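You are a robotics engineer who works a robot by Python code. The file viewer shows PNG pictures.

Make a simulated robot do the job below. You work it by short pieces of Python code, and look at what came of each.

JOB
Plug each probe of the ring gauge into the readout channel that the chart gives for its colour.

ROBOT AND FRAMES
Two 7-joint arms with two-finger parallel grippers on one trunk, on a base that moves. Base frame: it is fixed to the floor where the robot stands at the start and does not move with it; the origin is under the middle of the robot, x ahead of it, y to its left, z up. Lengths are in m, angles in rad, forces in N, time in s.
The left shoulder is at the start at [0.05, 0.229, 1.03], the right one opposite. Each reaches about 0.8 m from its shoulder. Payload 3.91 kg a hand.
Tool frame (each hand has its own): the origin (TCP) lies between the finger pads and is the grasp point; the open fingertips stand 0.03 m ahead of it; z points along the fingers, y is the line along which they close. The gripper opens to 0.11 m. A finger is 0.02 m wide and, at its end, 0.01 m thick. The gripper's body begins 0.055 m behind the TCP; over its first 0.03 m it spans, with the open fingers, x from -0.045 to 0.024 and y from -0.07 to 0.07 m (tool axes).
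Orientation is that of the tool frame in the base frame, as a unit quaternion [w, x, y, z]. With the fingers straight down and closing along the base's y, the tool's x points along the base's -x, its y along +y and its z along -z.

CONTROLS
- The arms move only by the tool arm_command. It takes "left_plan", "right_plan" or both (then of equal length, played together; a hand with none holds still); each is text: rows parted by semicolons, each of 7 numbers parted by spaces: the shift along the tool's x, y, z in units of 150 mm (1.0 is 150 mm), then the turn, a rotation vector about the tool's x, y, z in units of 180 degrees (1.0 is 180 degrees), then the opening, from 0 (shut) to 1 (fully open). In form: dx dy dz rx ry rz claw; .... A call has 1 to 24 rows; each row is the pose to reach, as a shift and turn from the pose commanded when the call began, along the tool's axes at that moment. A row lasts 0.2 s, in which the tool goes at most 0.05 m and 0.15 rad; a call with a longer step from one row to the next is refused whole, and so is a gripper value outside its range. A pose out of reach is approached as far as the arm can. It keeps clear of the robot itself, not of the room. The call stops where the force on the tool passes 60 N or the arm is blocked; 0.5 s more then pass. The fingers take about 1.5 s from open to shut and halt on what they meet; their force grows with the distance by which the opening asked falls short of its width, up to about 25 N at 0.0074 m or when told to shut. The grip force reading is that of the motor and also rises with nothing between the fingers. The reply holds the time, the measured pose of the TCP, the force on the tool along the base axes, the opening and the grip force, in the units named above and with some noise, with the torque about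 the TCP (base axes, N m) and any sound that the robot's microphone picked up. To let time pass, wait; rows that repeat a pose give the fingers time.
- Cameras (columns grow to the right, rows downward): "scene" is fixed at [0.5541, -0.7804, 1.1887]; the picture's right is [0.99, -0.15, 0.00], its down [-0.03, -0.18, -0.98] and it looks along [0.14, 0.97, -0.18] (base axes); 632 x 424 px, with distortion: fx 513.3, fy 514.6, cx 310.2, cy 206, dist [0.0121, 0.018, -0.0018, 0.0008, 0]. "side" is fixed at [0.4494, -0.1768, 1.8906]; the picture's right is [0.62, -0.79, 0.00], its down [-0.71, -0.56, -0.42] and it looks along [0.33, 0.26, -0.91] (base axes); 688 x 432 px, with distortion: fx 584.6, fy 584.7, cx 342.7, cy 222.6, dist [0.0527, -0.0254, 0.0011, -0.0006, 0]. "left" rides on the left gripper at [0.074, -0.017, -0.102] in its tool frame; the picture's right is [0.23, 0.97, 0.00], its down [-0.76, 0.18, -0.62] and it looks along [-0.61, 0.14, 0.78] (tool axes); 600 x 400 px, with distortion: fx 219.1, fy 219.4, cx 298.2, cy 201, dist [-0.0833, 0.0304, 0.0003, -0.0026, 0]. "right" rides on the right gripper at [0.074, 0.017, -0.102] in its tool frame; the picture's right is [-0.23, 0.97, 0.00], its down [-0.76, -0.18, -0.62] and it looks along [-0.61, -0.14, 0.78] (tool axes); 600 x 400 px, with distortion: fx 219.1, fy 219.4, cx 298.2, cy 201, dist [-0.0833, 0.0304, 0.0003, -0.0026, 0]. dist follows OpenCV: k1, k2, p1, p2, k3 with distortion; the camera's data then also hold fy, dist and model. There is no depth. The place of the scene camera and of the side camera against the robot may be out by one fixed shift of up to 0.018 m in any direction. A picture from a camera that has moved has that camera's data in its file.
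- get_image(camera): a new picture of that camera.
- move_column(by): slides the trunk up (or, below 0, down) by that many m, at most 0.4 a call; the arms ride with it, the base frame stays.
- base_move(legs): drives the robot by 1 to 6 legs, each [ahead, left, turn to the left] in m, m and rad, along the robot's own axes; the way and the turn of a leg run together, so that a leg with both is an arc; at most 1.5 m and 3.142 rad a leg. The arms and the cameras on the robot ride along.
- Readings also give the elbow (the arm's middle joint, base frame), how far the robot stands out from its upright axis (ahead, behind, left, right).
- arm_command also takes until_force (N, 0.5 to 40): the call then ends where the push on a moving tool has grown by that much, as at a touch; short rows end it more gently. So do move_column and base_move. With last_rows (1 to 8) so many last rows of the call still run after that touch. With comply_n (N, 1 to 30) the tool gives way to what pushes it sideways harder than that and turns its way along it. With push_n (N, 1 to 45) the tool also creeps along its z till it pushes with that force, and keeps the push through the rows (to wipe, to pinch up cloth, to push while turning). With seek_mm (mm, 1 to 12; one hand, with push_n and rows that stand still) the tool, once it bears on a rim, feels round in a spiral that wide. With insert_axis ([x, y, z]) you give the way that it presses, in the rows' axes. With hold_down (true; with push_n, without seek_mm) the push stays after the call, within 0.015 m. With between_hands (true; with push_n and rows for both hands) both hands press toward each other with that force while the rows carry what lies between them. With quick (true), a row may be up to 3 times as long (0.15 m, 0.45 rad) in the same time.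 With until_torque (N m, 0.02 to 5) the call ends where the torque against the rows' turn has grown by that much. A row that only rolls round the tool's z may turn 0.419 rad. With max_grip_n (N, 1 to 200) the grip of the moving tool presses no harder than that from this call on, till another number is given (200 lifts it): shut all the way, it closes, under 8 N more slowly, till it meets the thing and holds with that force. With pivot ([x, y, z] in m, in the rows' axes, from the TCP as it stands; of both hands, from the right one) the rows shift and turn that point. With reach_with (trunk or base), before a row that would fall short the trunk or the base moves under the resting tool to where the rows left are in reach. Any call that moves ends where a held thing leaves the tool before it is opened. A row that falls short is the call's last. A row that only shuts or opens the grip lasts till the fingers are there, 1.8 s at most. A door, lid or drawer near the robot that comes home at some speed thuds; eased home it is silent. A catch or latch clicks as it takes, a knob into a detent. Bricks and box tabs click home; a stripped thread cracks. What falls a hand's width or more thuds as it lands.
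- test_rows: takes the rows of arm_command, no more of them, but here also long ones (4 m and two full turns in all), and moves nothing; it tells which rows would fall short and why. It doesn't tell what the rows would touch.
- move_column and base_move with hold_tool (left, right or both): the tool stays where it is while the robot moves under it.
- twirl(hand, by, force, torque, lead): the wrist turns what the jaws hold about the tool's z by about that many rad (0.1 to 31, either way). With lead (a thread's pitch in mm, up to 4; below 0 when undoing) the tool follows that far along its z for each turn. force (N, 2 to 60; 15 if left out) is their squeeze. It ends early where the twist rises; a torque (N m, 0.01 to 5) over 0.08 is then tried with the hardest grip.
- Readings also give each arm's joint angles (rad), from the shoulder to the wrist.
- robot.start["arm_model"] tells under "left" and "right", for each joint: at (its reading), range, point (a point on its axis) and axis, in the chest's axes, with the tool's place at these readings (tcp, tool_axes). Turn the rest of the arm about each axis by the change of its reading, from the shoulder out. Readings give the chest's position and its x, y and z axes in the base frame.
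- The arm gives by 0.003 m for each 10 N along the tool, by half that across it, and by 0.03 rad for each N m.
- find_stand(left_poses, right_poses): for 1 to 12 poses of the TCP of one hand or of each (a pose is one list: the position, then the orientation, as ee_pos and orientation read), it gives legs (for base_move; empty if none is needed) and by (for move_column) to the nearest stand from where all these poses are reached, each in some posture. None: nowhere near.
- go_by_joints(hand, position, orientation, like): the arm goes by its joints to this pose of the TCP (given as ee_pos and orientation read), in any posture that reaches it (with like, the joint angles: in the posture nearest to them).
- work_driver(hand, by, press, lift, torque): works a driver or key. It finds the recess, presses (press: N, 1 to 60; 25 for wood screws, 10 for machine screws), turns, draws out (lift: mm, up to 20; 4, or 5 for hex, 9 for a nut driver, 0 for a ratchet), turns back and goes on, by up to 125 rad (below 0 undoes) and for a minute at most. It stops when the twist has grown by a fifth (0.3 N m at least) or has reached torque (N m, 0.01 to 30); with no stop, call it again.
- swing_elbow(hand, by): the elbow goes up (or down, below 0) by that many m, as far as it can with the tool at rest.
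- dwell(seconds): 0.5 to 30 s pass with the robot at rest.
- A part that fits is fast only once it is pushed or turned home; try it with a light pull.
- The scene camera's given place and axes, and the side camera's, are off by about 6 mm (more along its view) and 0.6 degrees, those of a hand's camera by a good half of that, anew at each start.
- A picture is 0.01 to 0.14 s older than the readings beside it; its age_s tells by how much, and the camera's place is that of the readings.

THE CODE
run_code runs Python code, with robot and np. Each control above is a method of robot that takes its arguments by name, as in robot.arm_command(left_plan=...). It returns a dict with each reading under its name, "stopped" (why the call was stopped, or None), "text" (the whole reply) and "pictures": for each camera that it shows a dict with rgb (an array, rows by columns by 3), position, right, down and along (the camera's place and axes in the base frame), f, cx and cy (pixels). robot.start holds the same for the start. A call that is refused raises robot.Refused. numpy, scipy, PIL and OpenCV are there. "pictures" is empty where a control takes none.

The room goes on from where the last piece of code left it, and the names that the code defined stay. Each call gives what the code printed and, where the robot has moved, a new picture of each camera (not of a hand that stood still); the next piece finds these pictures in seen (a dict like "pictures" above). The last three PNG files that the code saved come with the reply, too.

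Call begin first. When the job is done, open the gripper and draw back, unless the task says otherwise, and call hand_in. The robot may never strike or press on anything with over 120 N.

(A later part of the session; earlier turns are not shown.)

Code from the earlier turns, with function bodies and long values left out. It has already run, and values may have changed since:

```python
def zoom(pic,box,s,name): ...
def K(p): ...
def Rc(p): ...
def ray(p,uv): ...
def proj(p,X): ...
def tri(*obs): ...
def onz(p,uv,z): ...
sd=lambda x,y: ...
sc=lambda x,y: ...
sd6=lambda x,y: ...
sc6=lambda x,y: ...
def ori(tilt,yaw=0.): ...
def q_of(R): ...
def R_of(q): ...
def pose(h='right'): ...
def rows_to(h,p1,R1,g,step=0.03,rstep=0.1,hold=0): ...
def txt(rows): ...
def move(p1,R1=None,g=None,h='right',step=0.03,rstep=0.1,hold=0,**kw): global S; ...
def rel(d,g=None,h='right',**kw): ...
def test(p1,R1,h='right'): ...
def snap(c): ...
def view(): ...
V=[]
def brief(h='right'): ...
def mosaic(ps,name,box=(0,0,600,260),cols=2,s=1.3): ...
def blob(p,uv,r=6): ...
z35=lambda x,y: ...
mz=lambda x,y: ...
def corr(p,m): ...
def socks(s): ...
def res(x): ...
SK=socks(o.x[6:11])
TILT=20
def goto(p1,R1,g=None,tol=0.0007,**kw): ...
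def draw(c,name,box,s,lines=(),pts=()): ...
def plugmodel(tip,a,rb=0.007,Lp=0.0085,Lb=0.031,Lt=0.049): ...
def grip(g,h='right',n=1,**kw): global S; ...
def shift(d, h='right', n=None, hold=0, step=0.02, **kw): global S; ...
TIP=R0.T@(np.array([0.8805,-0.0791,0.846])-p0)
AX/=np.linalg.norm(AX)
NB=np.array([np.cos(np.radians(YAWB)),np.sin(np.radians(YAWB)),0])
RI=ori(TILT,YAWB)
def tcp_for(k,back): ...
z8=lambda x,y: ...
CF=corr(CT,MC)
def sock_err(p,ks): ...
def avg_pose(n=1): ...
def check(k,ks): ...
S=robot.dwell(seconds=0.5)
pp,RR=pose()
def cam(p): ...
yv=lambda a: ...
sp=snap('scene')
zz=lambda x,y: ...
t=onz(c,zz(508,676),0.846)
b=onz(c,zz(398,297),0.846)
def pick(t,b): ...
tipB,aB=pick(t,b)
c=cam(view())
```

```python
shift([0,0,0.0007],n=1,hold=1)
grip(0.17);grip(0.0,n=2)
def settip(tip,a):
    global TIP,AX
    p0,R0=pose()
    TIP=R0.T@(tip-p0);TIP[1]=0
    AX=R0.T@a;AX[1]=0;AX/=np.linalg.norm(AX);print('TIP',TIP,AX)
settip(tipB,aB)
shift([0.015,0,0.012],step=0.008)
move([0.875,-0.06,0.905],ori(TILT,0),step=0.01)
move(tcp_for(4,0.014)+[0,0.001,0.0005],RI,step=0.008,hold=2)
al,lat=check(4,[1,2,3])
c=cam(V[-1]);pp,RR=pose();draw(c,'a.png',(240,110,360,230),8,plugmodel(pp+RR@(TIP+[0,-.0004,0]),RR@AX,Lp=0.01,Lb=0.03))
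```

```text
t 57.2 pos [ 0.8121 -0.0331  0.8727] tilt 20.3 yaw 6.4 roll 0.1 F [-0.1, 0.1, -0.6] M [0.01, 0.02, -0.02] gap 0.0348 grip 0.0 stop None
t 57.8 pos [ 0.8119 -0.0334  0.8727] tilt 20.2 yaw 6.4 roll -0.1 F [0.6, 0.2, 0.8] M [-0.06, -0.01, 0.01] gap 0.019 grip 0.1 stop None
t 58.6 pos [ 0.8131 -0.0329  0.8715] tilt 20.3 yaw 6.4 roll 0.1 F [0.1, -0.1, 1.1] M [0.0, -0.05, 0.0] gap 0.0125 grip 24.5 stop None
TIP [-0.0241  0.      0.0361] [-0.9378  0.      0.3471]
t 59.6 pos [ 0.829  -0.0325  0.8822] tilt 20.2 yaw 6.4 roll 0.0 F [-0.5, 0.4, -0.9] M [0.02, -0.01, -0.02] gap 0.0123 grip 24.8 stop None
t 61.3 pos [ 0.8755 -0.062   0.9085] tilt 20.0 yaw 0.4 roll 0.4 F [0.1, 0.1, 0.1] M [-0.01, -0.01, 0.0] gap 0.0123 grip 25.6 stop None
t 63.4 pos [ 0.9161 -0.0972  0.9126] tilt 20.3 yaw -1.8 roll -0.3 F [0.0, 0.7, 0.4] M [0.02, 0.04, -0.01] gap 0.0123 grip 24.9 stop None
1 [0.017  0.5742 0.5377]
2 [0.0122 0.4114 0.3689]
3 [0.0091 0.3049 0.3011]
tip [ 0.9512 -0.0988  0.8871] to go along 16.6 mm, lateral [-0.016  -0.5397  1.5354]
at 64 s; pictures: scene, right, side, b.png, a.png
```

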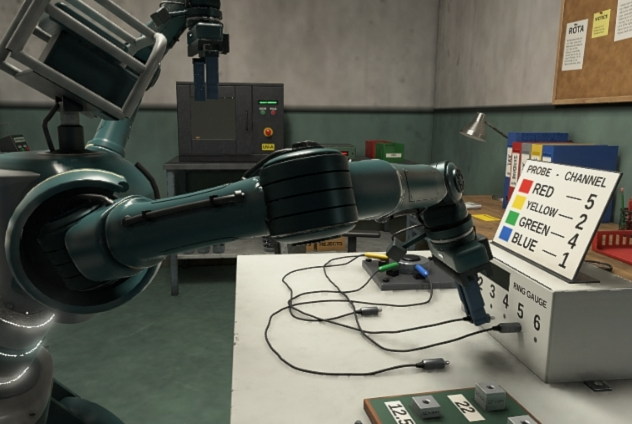

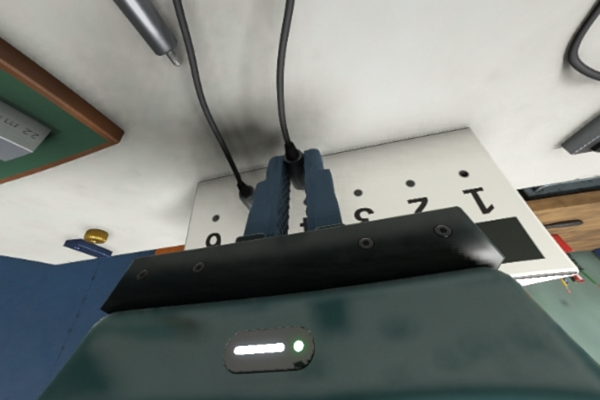

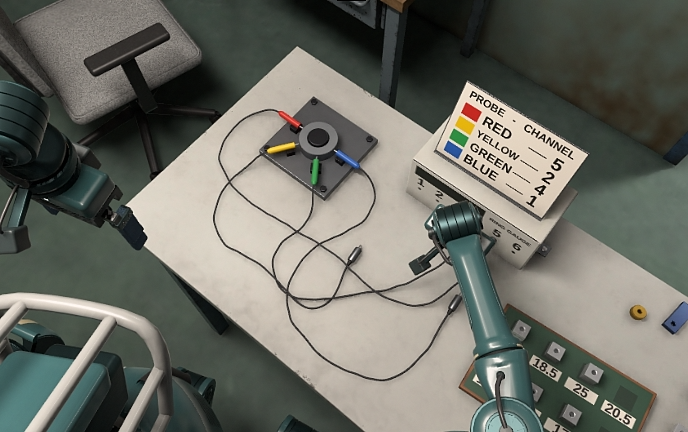

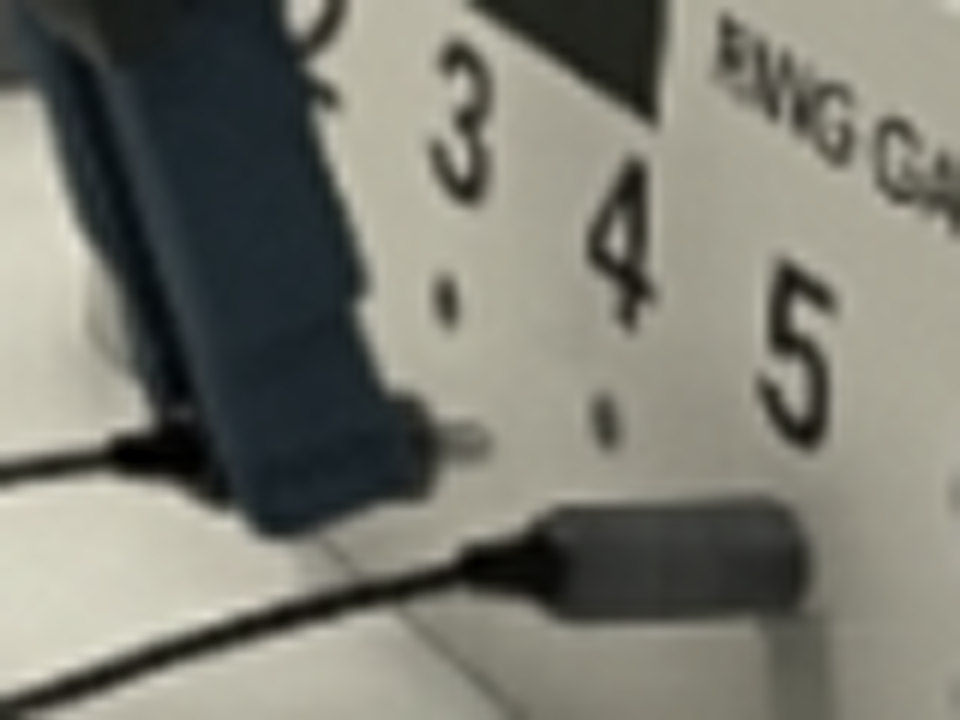

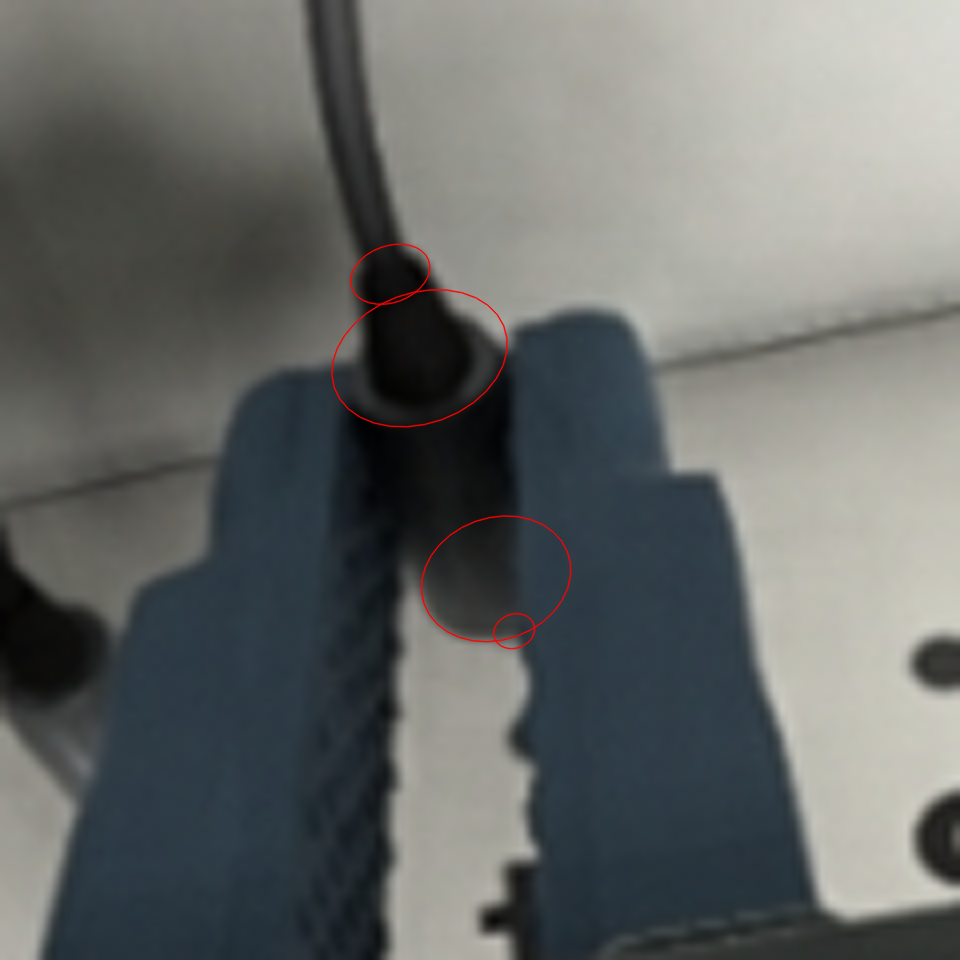

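```python
shift(NB*(al-0.0035)+lat+[0,0,0.0003],step=0.004,hold=2)
al,lat=check(4,[1,2,3])
```

```text
t 64.8 pos [ 0.931  -0.0992  0.9144] tilt 20.3 yaw -1.8 roll -0.3 F [-0.1, -0.4, -0.5] M [-0.01, -0.02, 0.0] gap 0.0123 grip 25.6 stop None
1 [-0.0285 -0.9615  0.9326]
2 [-0.0193 -0.6493  0.7311]
3 [-0.0117 -0.395   0.6458]
tip [ 0.9661 -0.1008  0.8889] to go along 1.7 mm, lateral [-0.0024 -0.0821  0.1027]
at 65 s; pictures: scene, right, side, b.png
```

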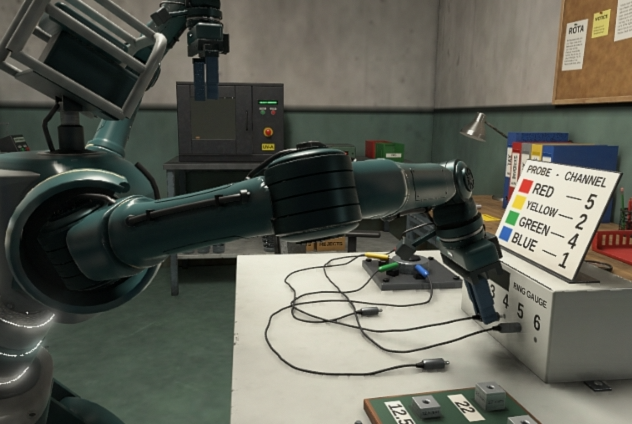

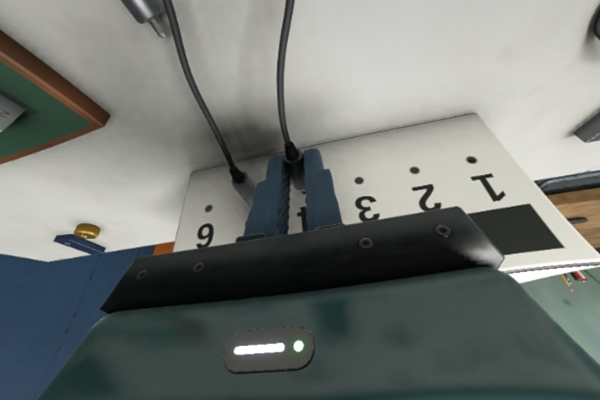

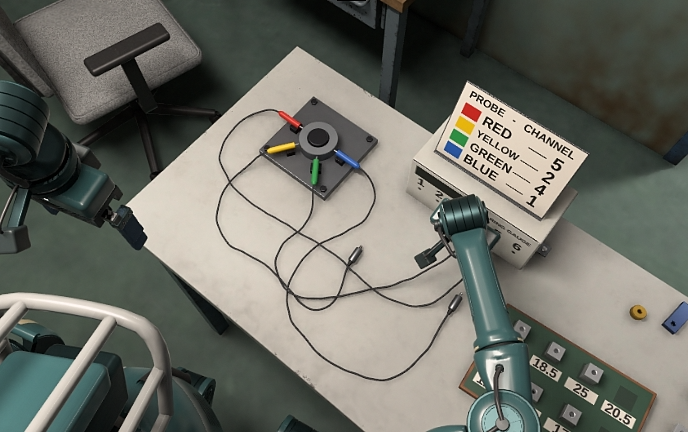

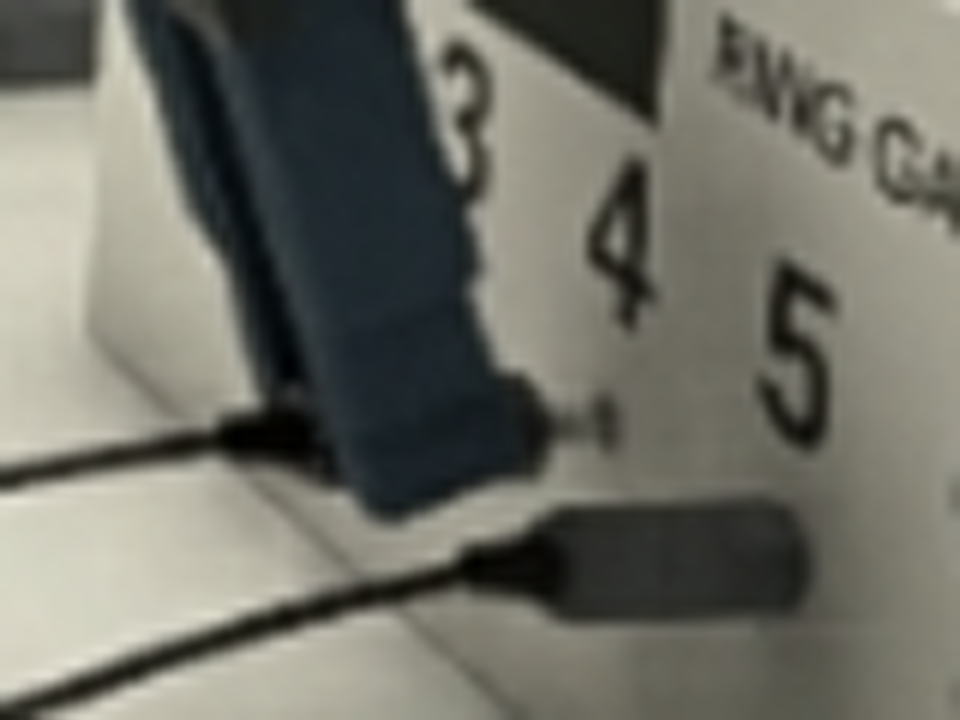

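```python
def depth(k):
    pp,RR=pose();return (pp+RR@TIP-SK[k])@NB
def insert(k,nmax=16):
    snap_=False
    for i in range(nmax):
        F=np.array(S['right_contact_force']);Fl=F-NB*(F@NB)
        adj=np.clip(Fl*0.0001,-0.0003,0.0003) if np.linalg.norm(Fl)>1.5 else np.zeros(3)
        shift(NB*(0.0015 if not snap_ else 0.001)+adj,n=2,hold=2)
        snap_|='snap' in S['text']
        print('    depth %.1f'%(1000*depth(k)))
        if np.array(S['right_contact_force'])@NB<-14: break
    return snap_
print('snap',insert(4))
check(4,[1,2,3]);
```

```text
t 65.7 pos [ 0.9311 -0.097   0.9151] tilt 20.3 yaw -1.6 roll -0.3 F [-0.5, 0.6, -0.2] M [0.02, -0.02, 0.01] gap 0.0124 grip 25.1 stop None
    depth -1.7
t 66.6 pos [ 0.9325 -0.0977  0.9146] tilt 20.2 yaw -1.8 roll -0.2 F [0.0, 1.6, 1.3] M [0.05, -0.04, 0.06] gap 0.0124 grip 24.8 stop None
    depth -0.3
t 67.5 pos [ 0.9334 -0.0976  0.9144] tilt 19.8 yaw -1.8 roll -0.0 F [-3.0, 1.9, 1.0] M [0.03, 0.03, 0.09] gap 0.0124 grip 25.1 stop None
    depth 0.4
t 68.4 pos [ 0.9349 -0.0975  0.9152] tilt 19.8 yaw -1.9 roll -0.2 F [-4.3, 2.3, 1.9] M [0.06, 0.03, 0.02] gap 0.0124 grip 24.4 stop None
    depth 1.9
t 69.3 pos [ 0.9352 -0.0993  0.9152] tilt 19.7 yaw -1.7 roll -0.3 F [-5.4, 1.4, 0.3] M [0.06, 0.11, 0.09] gap 0.0124 grip 25.1 stop None
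    depth 2.2
t 70.2 pos [ 0.9357 -0.0993  0.9151] tilt 19.7 yaw -1.7 roll -0.3 F [-6.2, 1.5, 2.4] M [0.03, 0.12, 0.01] gap 0.0124 grip 24.8 stop None
    depth 2.7
t 71.1 pos [ 0.9363 -0.0979  0.9154] tilt 19.3 yaw -1.9 roll -0.3 F [-9.4, 1.1, 0.8] M [0.07, 0.24, 0.01] gap 0.0124 grip 24.7 stop None
    depth 3.1
t 72.0 pos [ 0.9376 -0.0976  0.9148] tilt 19.3 yaw -1.9 roll -0.3 F [-10.6, 2.3, 0.5] M [0.03, 0.23, 0.04] gap 0.0124 grip 25.0 stop None
    depth 4.4
t 72.9 pos [ 0.9392 -0.097   0.9163] tilt 19.5 yaw -1.9 roll -0.3 F [-8.6, 1.0, 1.0] M [0.01, 0.18, -0.02] gap 0.0124 grip 25.0 stop None
    ['heard: snap']
    depth 6.1
t 73.8 pos [ 0.9422 -0.0967  0.9155] tilt 19.5 yaw -1.8 roll -0.2 F [-8.2, 2.1, 0.6] M [0.03, 0.18, 0.03] gap 0.0124 grip 24.8 stop None
    depth 9.1
t 74.7 pos [ 0.9423 -0.0966  0.9155] tilt 19.2 yaw -1.9 roll -0.3 F [-10.7, 0.3, 0.6] M [0.03, 0.24, 0.05] gap 0.0124 grip 24.6 stop None
    depth 9.0
t 75.6 pos [ 0.9424 -0.0966  0.9156] tilt 19.2 yaw -1.9 roll -0.4 F [-13.0, 0.4, 0.0] M [0.0, 0.26, 0.01] gap 0.0124 grip 24.8 stop None
    depth 9.2
t 76.5 pos [ 0.9425 -0.0966  0.9156] tilt 19.0 yaw -1.9 roll -0.4 F [-15.5, 0.1, 1.6] M [-0.01, 0.32, 0.05] gap 0.0124 grip 25.5 stop None
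    depth 9.1
snap True
1 [0.0417 1.4047 1.2102]
2 [0.0464 1.5633 1.1889]
3 [0.0517 1.7425 1.1887]
tip [ 0.977  -0.0983  0.8893] to go along -9.1 mm, lateral [-0.0193 -0.6494  0.1059]
at 77 s; pictures: scene, right, side, b.png
```

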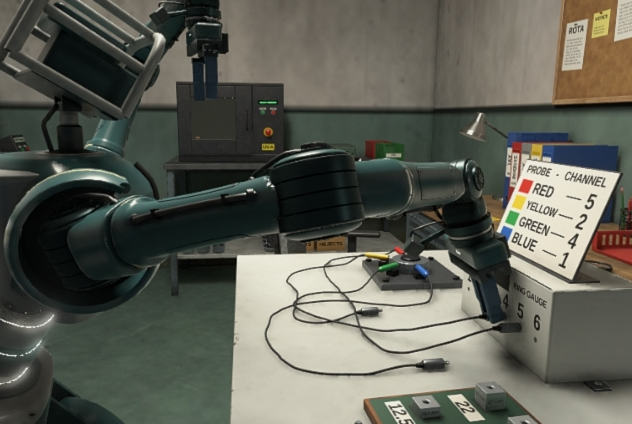

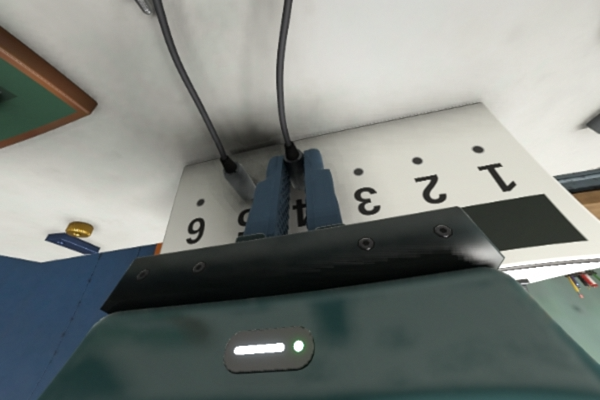

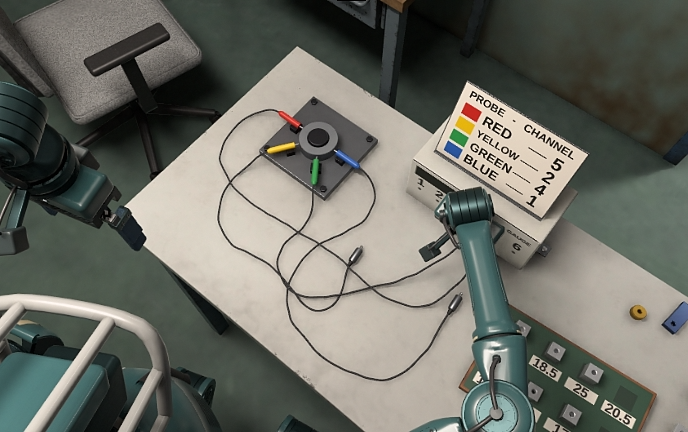

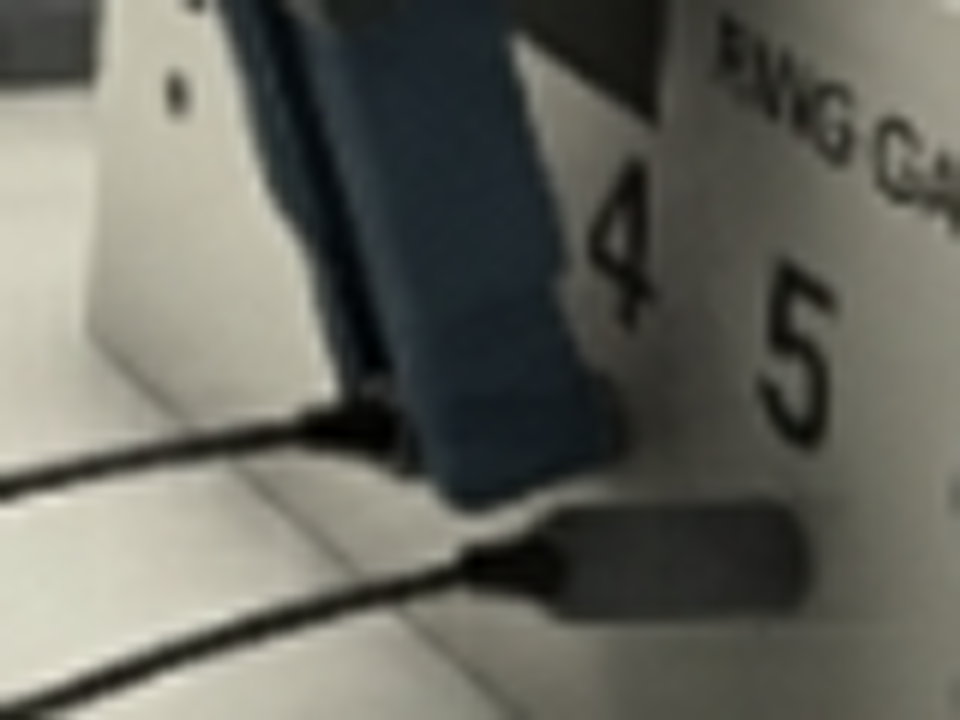

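```python
def finish(k):
    shift(-NB*0.004,n=4,hold=2)
    for i in range(8):
        if np.array(S['right_contact_force'])@NB>2.0: break
        shift(-NB*0.0007,n=1,hold=2)
    print('    depth under pull %.1f'%(1000*depth(k)))
    shift(NB*0.001,n=1,hold=1)
    grip(0.24,n=2)
    pp,RR=pose();shift(-RR[:,2]*0.055,step=0.012)
finish(4)
move([0.80,0.045,0.94],ori(TILT,0),0.3,hold=2)
c1=cam(view());sp=snap('scene');zoom(sp,(260,260,560,390),4.5,'b.png')
move([0.795,0.05,0.91],ori(10,0),0.3,hold=2)
c2=cam(view())
zoom(c1,(200,20,400,180),6,'a.png');zoom(c2,(200,20,400,180),6,'c.png')
```

```text
t 77.8 pos [ 0.9424 -0.0966  0.9154] tilt 19.3 yaw -1.8 roll -0.3 F [-7.3, 0.5, -0.1] M [-0.02, 0.21, 0.03] gap 0.0124 grip 24.5 stop None
t 78.5 pos [ 0.9423 -0.0966  0.9153] tilt 19.5 yaw -1.8 roll -0.4 F [-4.8, -0.2, -0.9] M [0.0, 0.14, 0.05] gap 0.0124 grip 25.1 stop None
t 79.2 pos [ 0.9422 -0.0966  0.9152] tilt 19.7 yaw -1.8 roll -0.4 F [-2.6, 0.1, 0.0] M [-0.01, 0.11, 0.04] gap 0.0124 grip 24.5 stop None
t 80.1 pos [ 0.9421 -0.0966  0.9151] tilt 19.8 yaw -1.9 roll -0.4 F [-1.2, -0.7, -0.5] M [-0.03, 0.01, 0.02] gap 0.0124 grip 25.2 stop None
t 80.7 pos [ 0.942  -0.0966  0.915 ] tilt 20.0 yaw -1.9 roll -0.2 F [2.4, -0.8, -2.3] M [0.01, 0.0, 0.01] gap 0.0124 grip 25.0 stop None
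    depth under pull 9.1
t 81.2 pos [ 0.9421 -0.0966  0.9151] tilt 19.9 yaw -2.0 roll -0.3 F [-0.1, -1.2, -1.3] M [-0.05, 0.08, -0.02] gap 0.0124 grip 25.5 stop None
t 82.0 pos [ 0.9414 -0.0954  0.9159] tilt 19.9 yaw -1.9 roll -0.2 F [0.2, 0.5, -0.2] M [-0.03, -0.03, 0.01] gap 0.0263 grip 0.0 stop None
t 83.4 pos [ 0.9228 -0.0962  0.9666] tilt 19.9 yaw -2.0 roll -0.3 F [-0.3, 0.1, -0.4] M [-0.03, 0.02, 0.0] gap 0.0263 grip 0.1 stop None
t 85.3 pos [0.798  0.0445 0.9396] tilt 20.3 yaw 0.1 roll -0.0 F [0.7, 0.2, -0.6] M [0.0, 0.01, 0.05] gap 0.0336 grip 0.1 stop None
t 86.2 pos [0.7953 0.0505 0.9111] tilt 9.6 yaw -0.1 roll 0.4 F [0.5, 0.5, 0.0] M [0.0, 0.03, 0.02] gap 0.0336 grip 0.0 stop None
at 86 s; pictures: scene, right, side, b.png, a.png, c.png
```

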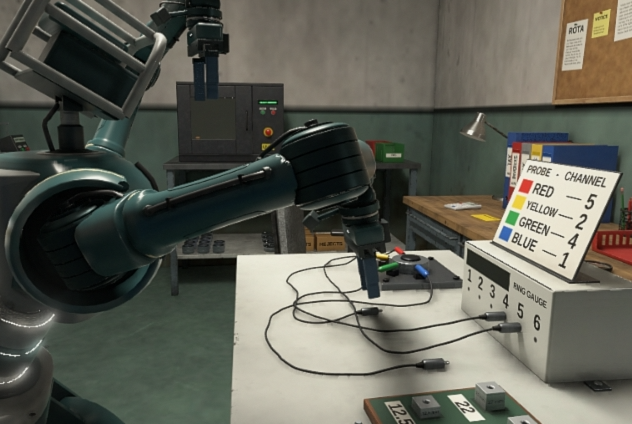

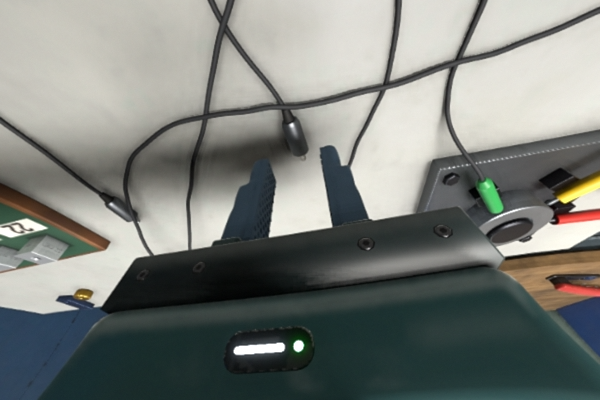

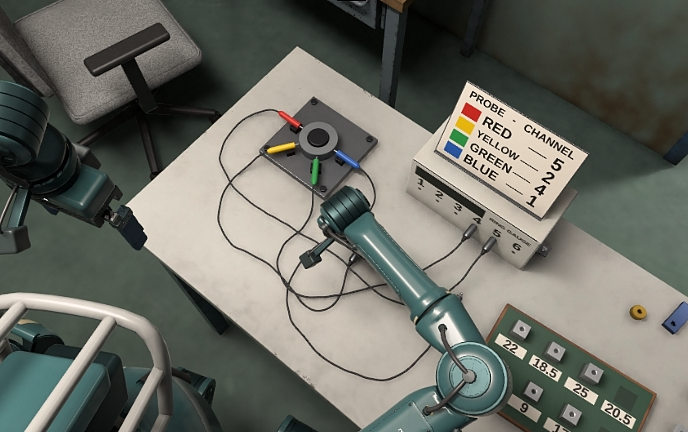

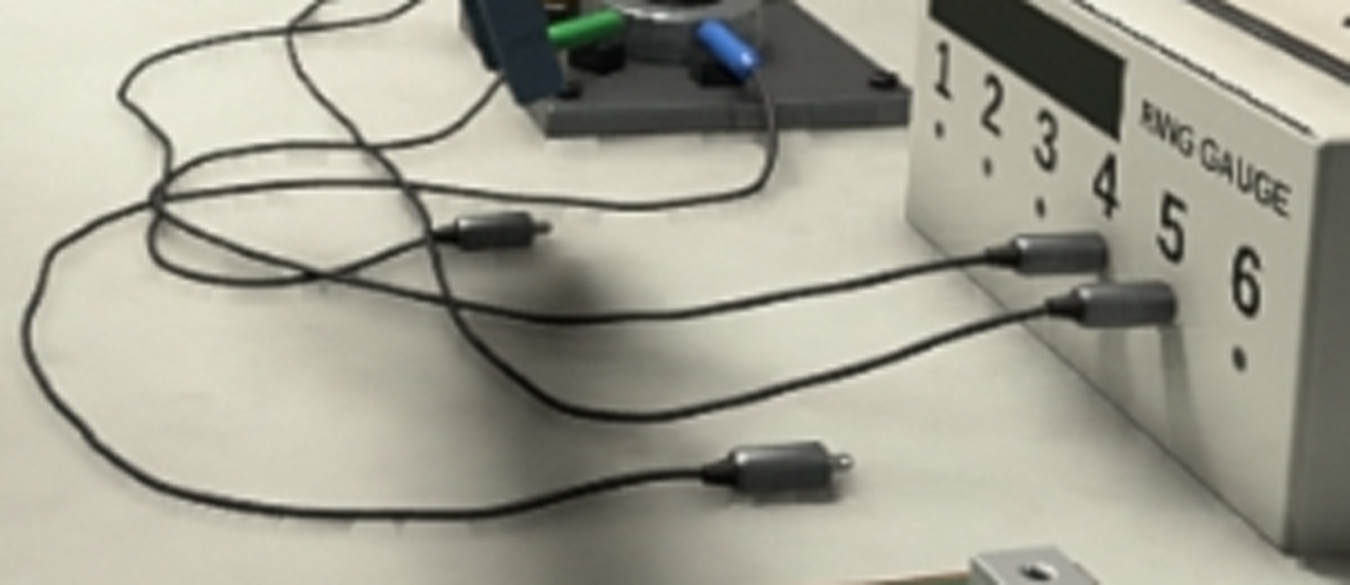

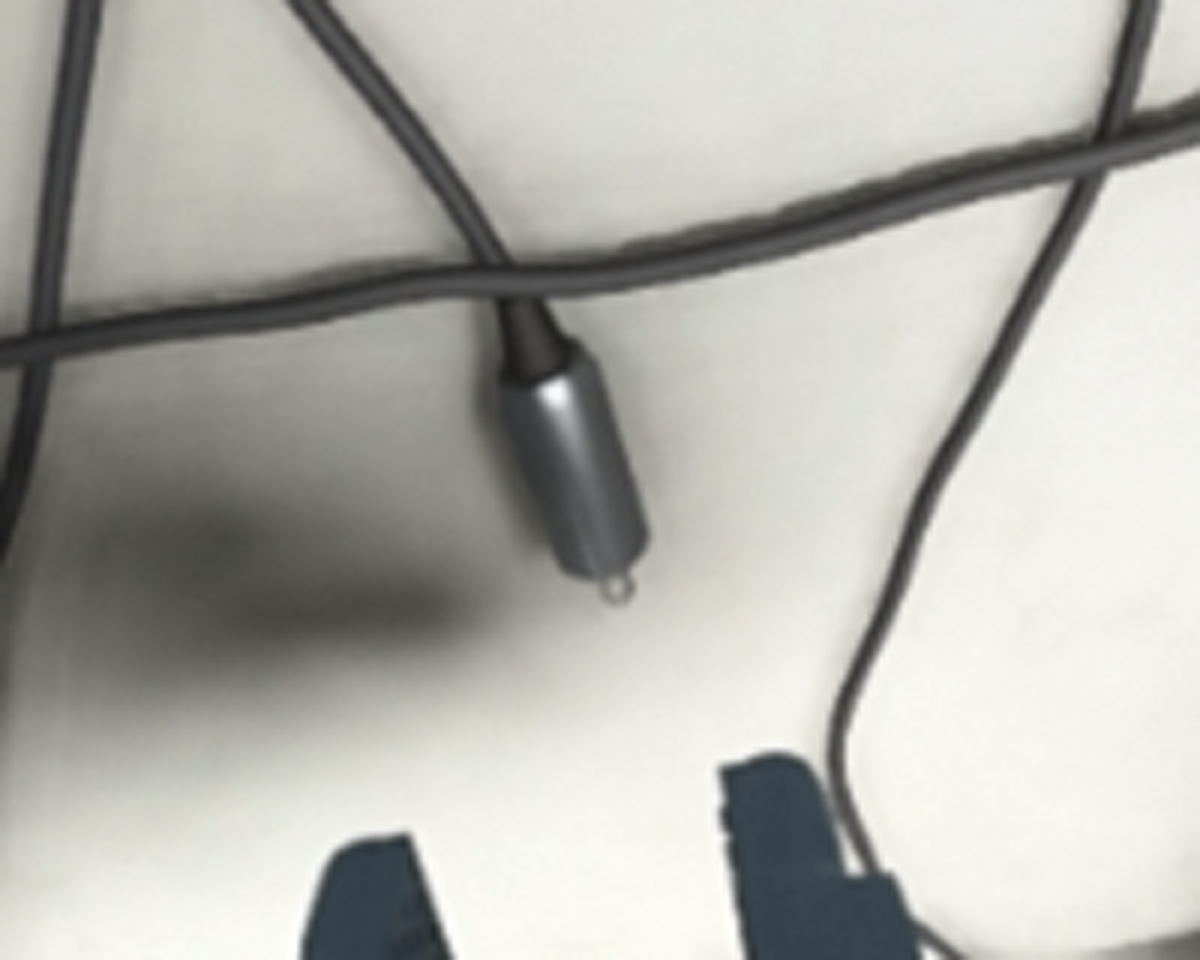

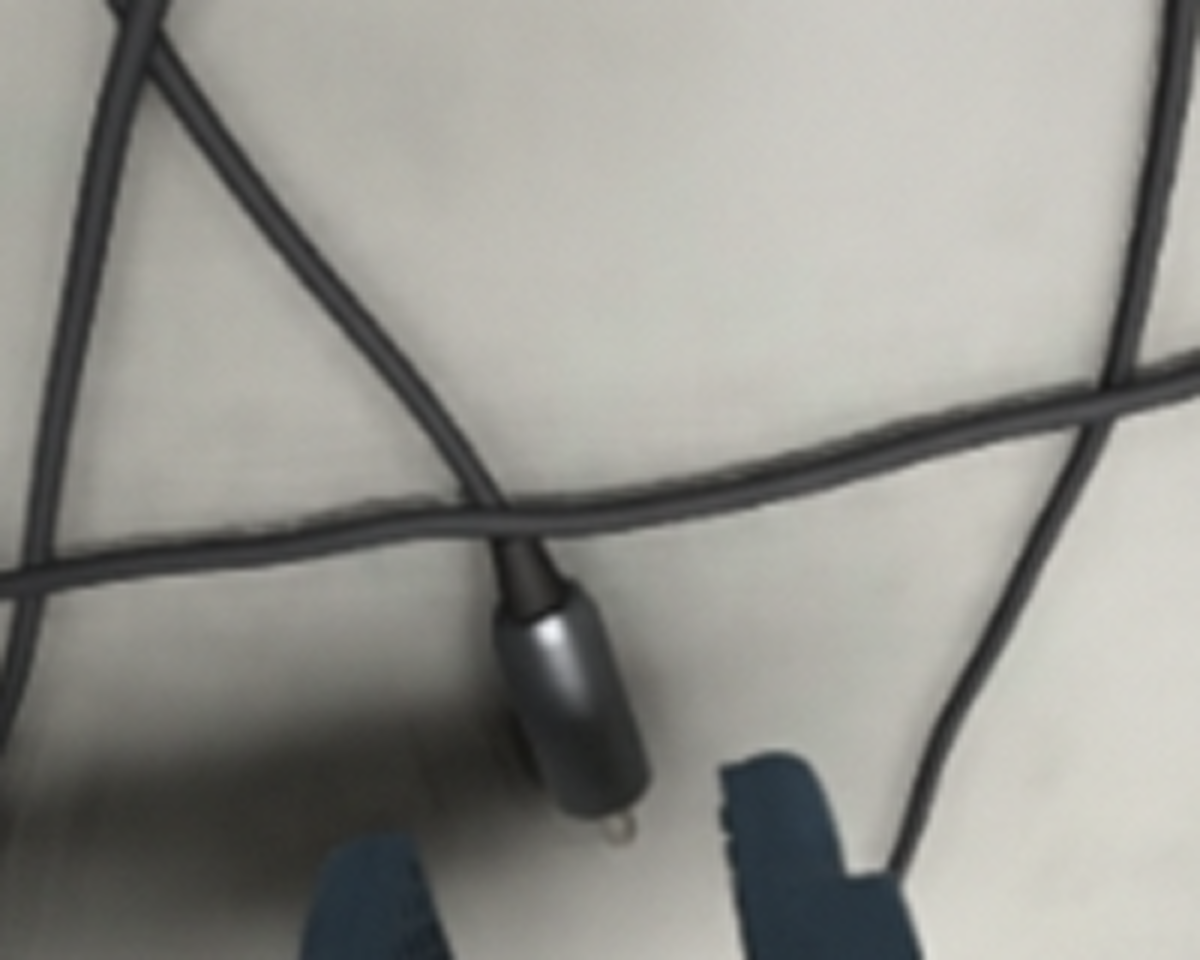

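```python
z6=lambda x,y:((x+.5)/6-.5+200,(y+.5)/6-.5+20)
for c_,tt,bb in [(c1,(617,590),(540,356)),(c2,(619,832),(535,593))]:
    t=onz(c_,z6(*tt),0.846);b=onz(c_,z6(*bb),0.846);print(t,b,np.linalg.norm(t-b),np.degrees(np.arctan2(*(t-b)[1::-1])))
a=(t-b)/np.linalg.norm(t-b);yaw=np.degrees(np.arctan2(a[1],a[0]));tip=t+a*0.0007
tgt=tip-a*0.0353
move([tgt[0],tgt[1],0.90],ori(TILT,yaw),hold=2)
c=cam(view());draw(c,'a.png',(240,80,360,200),8,plugmodel(tip,a,Lp=0.01,Lb=0.03))
```

```text
[0.8212 0.0517 0.846 ] [0.7835 0.0492 0.846 ] 0.03773365324635972 3.7425975049586455
[0.8213 0.0522 0.846 ] [0.7828 0.0498 0.846 ] 0.03849972637573461 3.5652669400620653
t 87.1 pos [0.7876 0.049  0.8995] tilt 19.9 yaw 4.0 roll 0.0 F [-0.1, -0.5, -0.6] M [0.0, 0.01, 0.02] gap 0.0336 grip 0.0 stop None
at 87 s; pictures: scene, right, side, a.png
```

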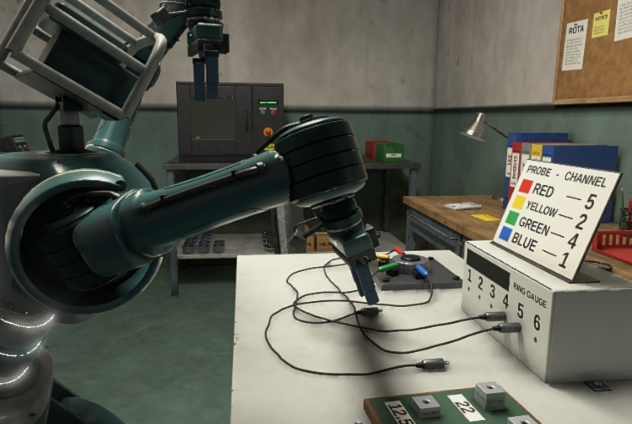

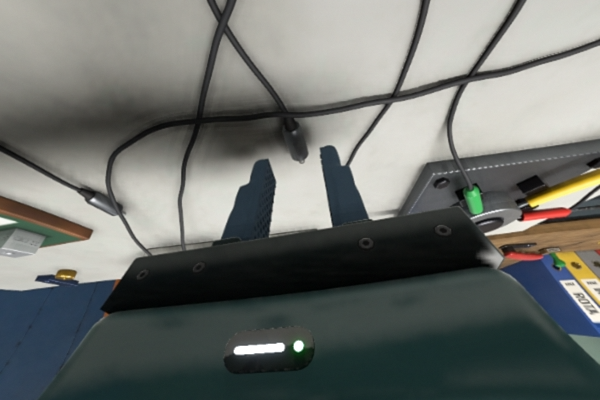

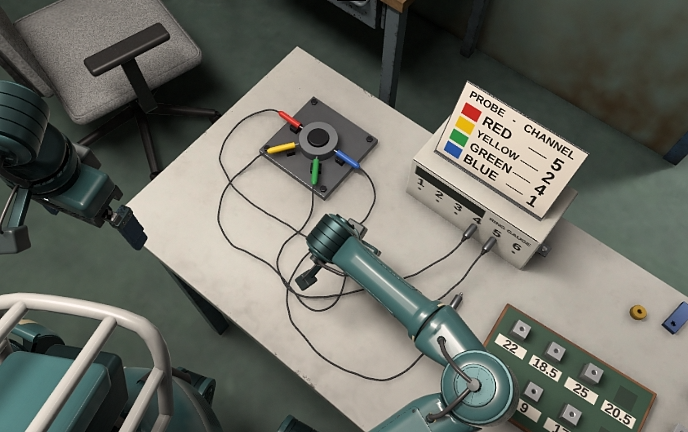

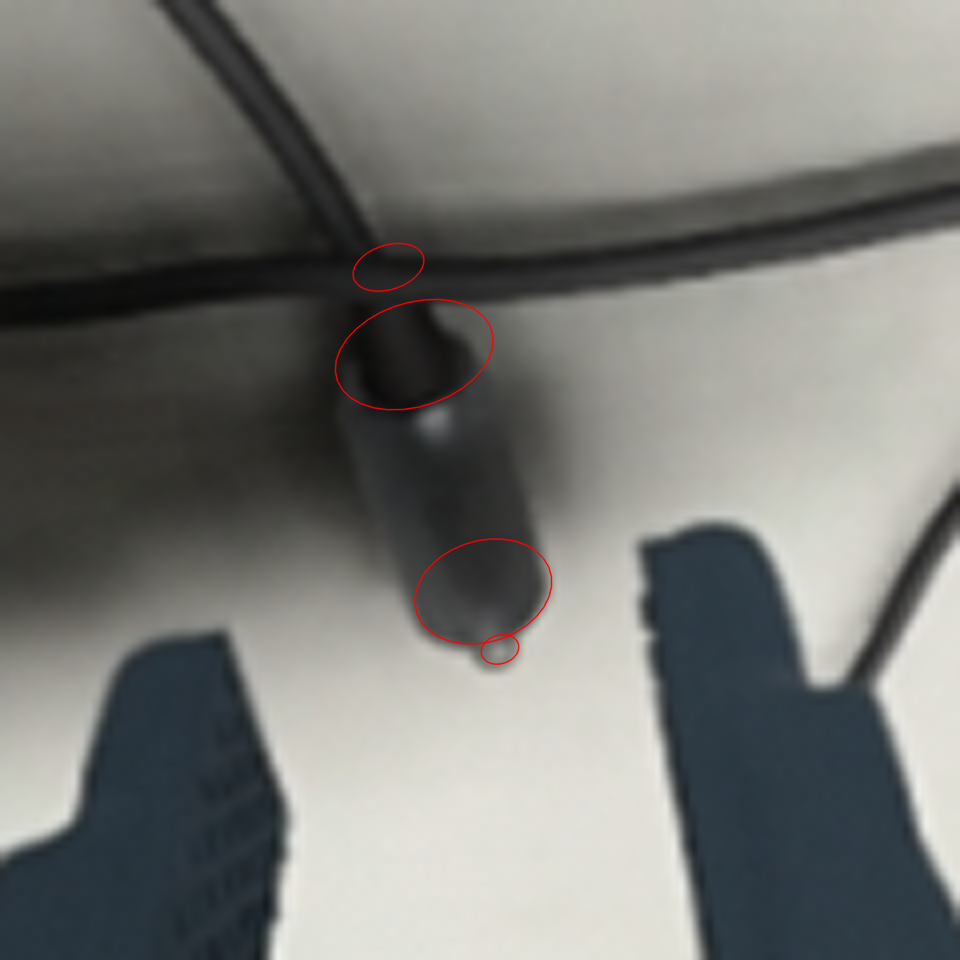

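```python
tipA,aA=pick(tip+a*0.0006,tip+a*0.0006-a*0.049)
if S['right_contact_force'][2]>1.2 or S['stopped']: shift([0,0,0.0006],n=1,hold=1)
grip(0.17);grip(0.0,n=2)
settip(tipA,aA)
c=cam(view());pp,RR=pose();draw(c,'a.png',(240,110,360,230),8,plugmodel(pp+RR@(TIP+[0,-.0004,0]),RR@AX,Lp=0.01,Lb=0.03))
```

```text
yaw 3.5652669400620627 tip [0.8226 0.0523 0.846 ] tcp [0.7873 0.0504 0.846 ]
t 88.2 pos [0.7875 0.0506 0.8782] tilt 20.0 yaw 3.4 roll -0.4 F [0.2, -0.2, -0.2] M [-0.01, 0.05, -0.01] gap 0.0336 grip 0.0 stop None
t 90.0 pos [0.7885 0.0504 0.873 ] tilt 19.9 yaw 3.3 roll -0.5 F [-0.2, -0.1, -0.5] M [-0.03, 0.04, 0.02] gap 0.0336 grip 0.1 stop None
t 90.6 pos [0.7885 0.0504 0.8731] tilt 19.9 yaw 3.3 roll -0.5 F [-0.4, 0.2, -0.4] M [-0.03, 0.0, -0.01] gap 0.0183 grip 0.0 stop None
t 91.4 pos [0.7885 0.0504 0.873 ] tilt 19.9 yaw 3.3 roll -0.5 F [0.1, -0.6, 0.1] M [0.0, 0.01, 0.0] gap 0.0128 grip 24.9 stop None
TIP [-0.0229  0.      0.037 ] [-0.9401  0.      0.3408]
at 91 s; pictures: scene, right, side, a.png
```

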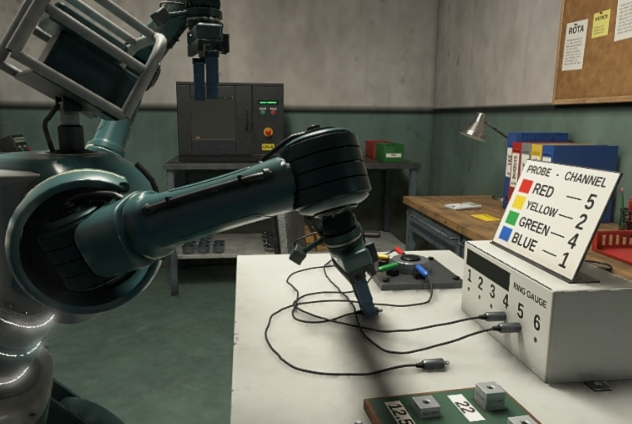

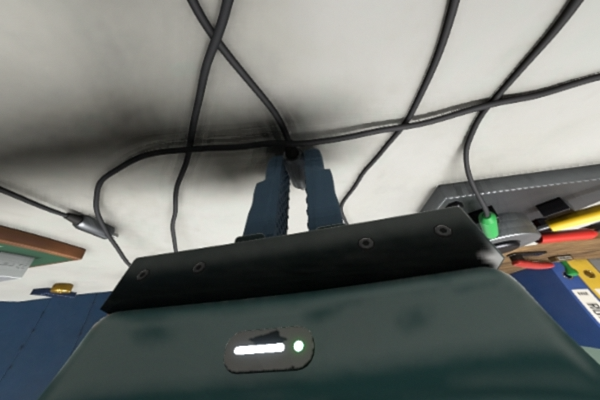

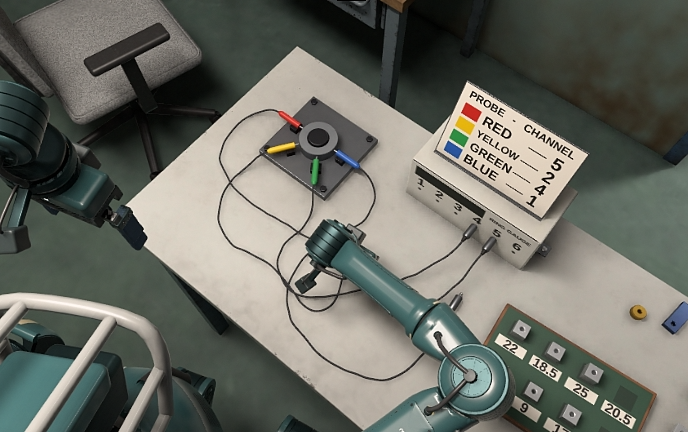

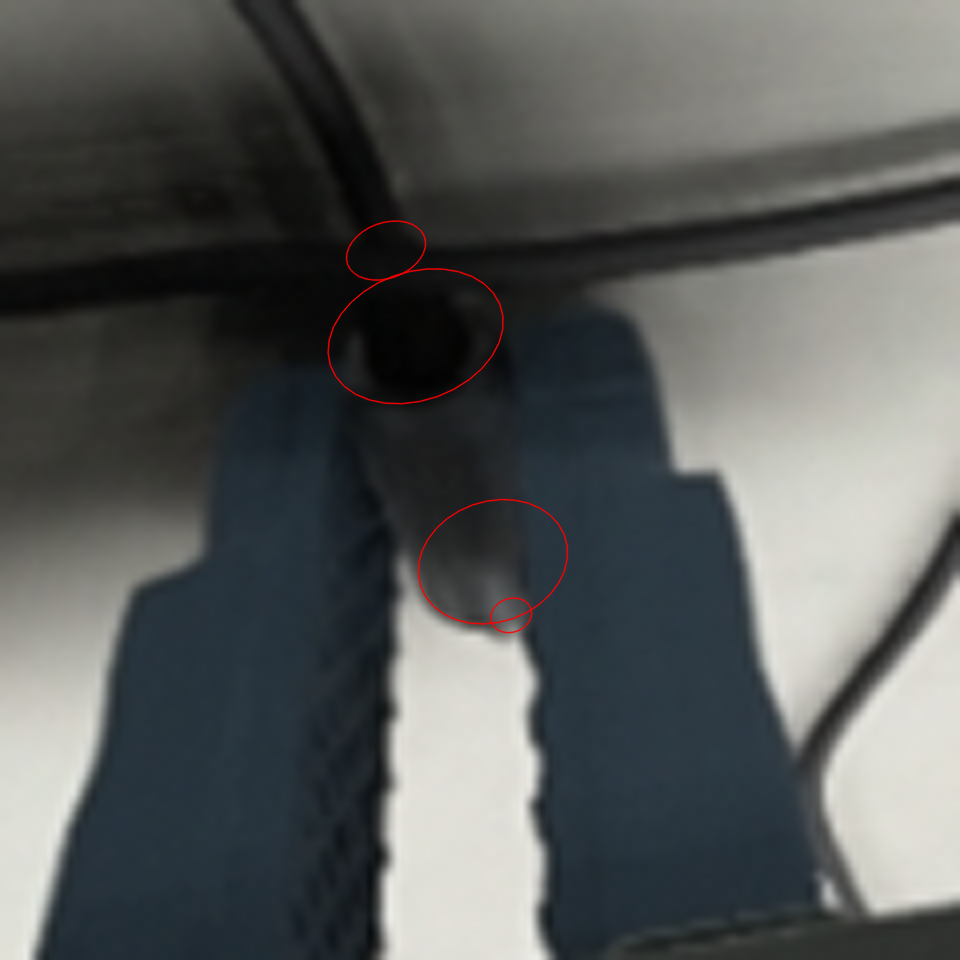

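```python
shift([0.02,0,0.006],step=0.006)
move([0.85,0.025,0.89],ori(TILT,0),step=0.007,until_force=5)
move([0.89,-0.002,0.908],RI,step=0.007,until_force=5)
```

```text
t 92.6 pos [0.807  0.0512 0.8786] tilt 20.0 yaw 3.5 roll -0.4 F [0.6, -0.6, -0.3] M [0.0, -0.02, 0.02] gap 0.0128 grip 25.4 stop None
t 95.1 pos [0.851  0.025  0.8895] tilt 20.0 yaw -0.1 roll 0.0 F [0.4, -0.3, -0.9] M [0.0, -0.02, 0.01] gap 0.0127 grip 25.4 stop None
t 97.6 pos [ 0.8886 -0.0028  0.9082] tilt 20.0 yaw -2.0 roll 0.0 F [0.1, -0.1, 0.2] M [0.02, -0.02, 0.0] gap 0.0127 grip 24.7 stop None
at 98 s; pictures: scene, right, side
```

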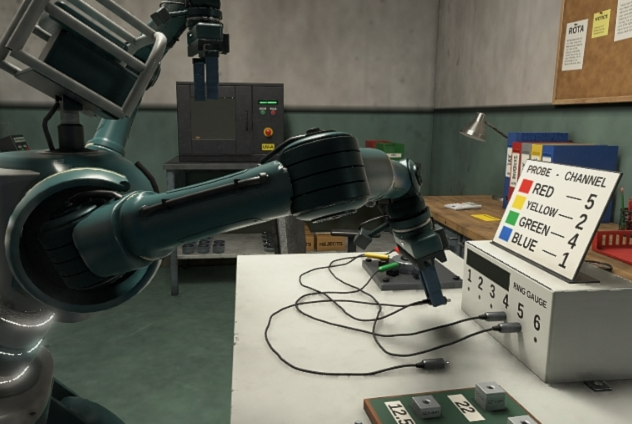

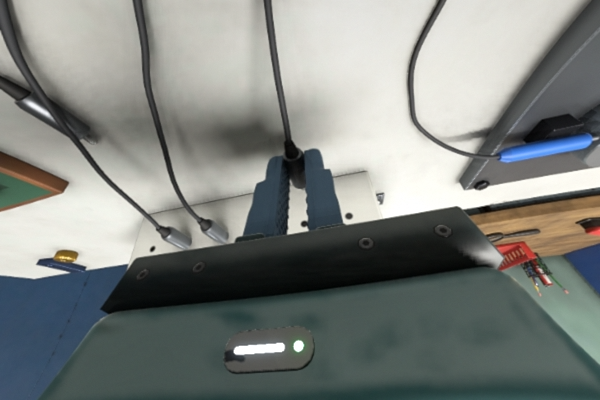

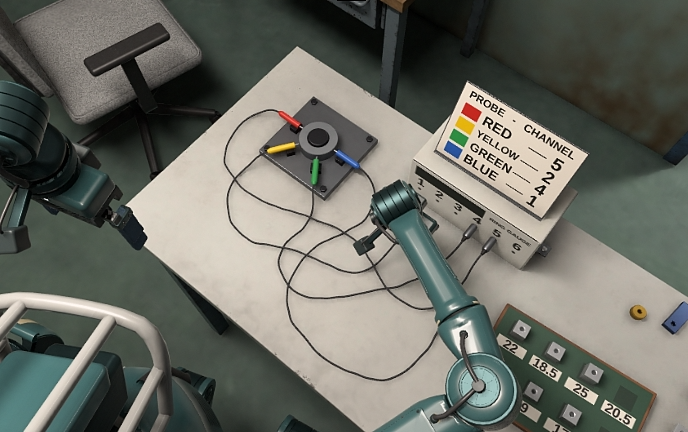

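```python
move(tcp_for(2,0.014)+[0,0.001,0.0005],RI,step=0.006,hold=2)
al,lat=check(2,[1])
shift(NB*(al-0.004)+lat,step=0.004,hold=2)
al,lat=check(2,[1])
c=cam(V[-1]);pp,RR=pose();draw(c,'a.png',(240,110,380,230),8,plugmodel(pp+RR@(TIP+[0,-.0004,0]),RR@AX,Lp=0.01,Lb=0.03),list(SK.values()))
```

```text
t 99.4 pos [ 0.9227 -0.0148  0.9157] tilt 20.0 yaw -1.5 roll 0.0 F [0.5, 0.2, -0.7] M [0.0, 0.02, 0.01] gap 0.0127 grip 24.3 stop None
1 [0.0104 0.3513 1.2091]
tip [ 0.9568 -0.0161  0.8888] to go along 13.2 mm, lateral [0.0075 0.2526 0.6658]
t 100.5 pos [ 0.9322 -0.0135  0.9156] tilt 20.0 yaw -1.6 roll 0.1 F [0.8, -0.9, -0.9] M [0.01, 0.02, 0.02] gap 0.0127 grip 24.7 stop None
1 [0.0518 1.7466 0.5024]
tip [ 0.9663 -0.0148  0.8887] to go along 3.8 mm, lateral [0.0037 0.1252 0.0594]
at 101 s; pictures: scene, right, side, b.png, a.png
```

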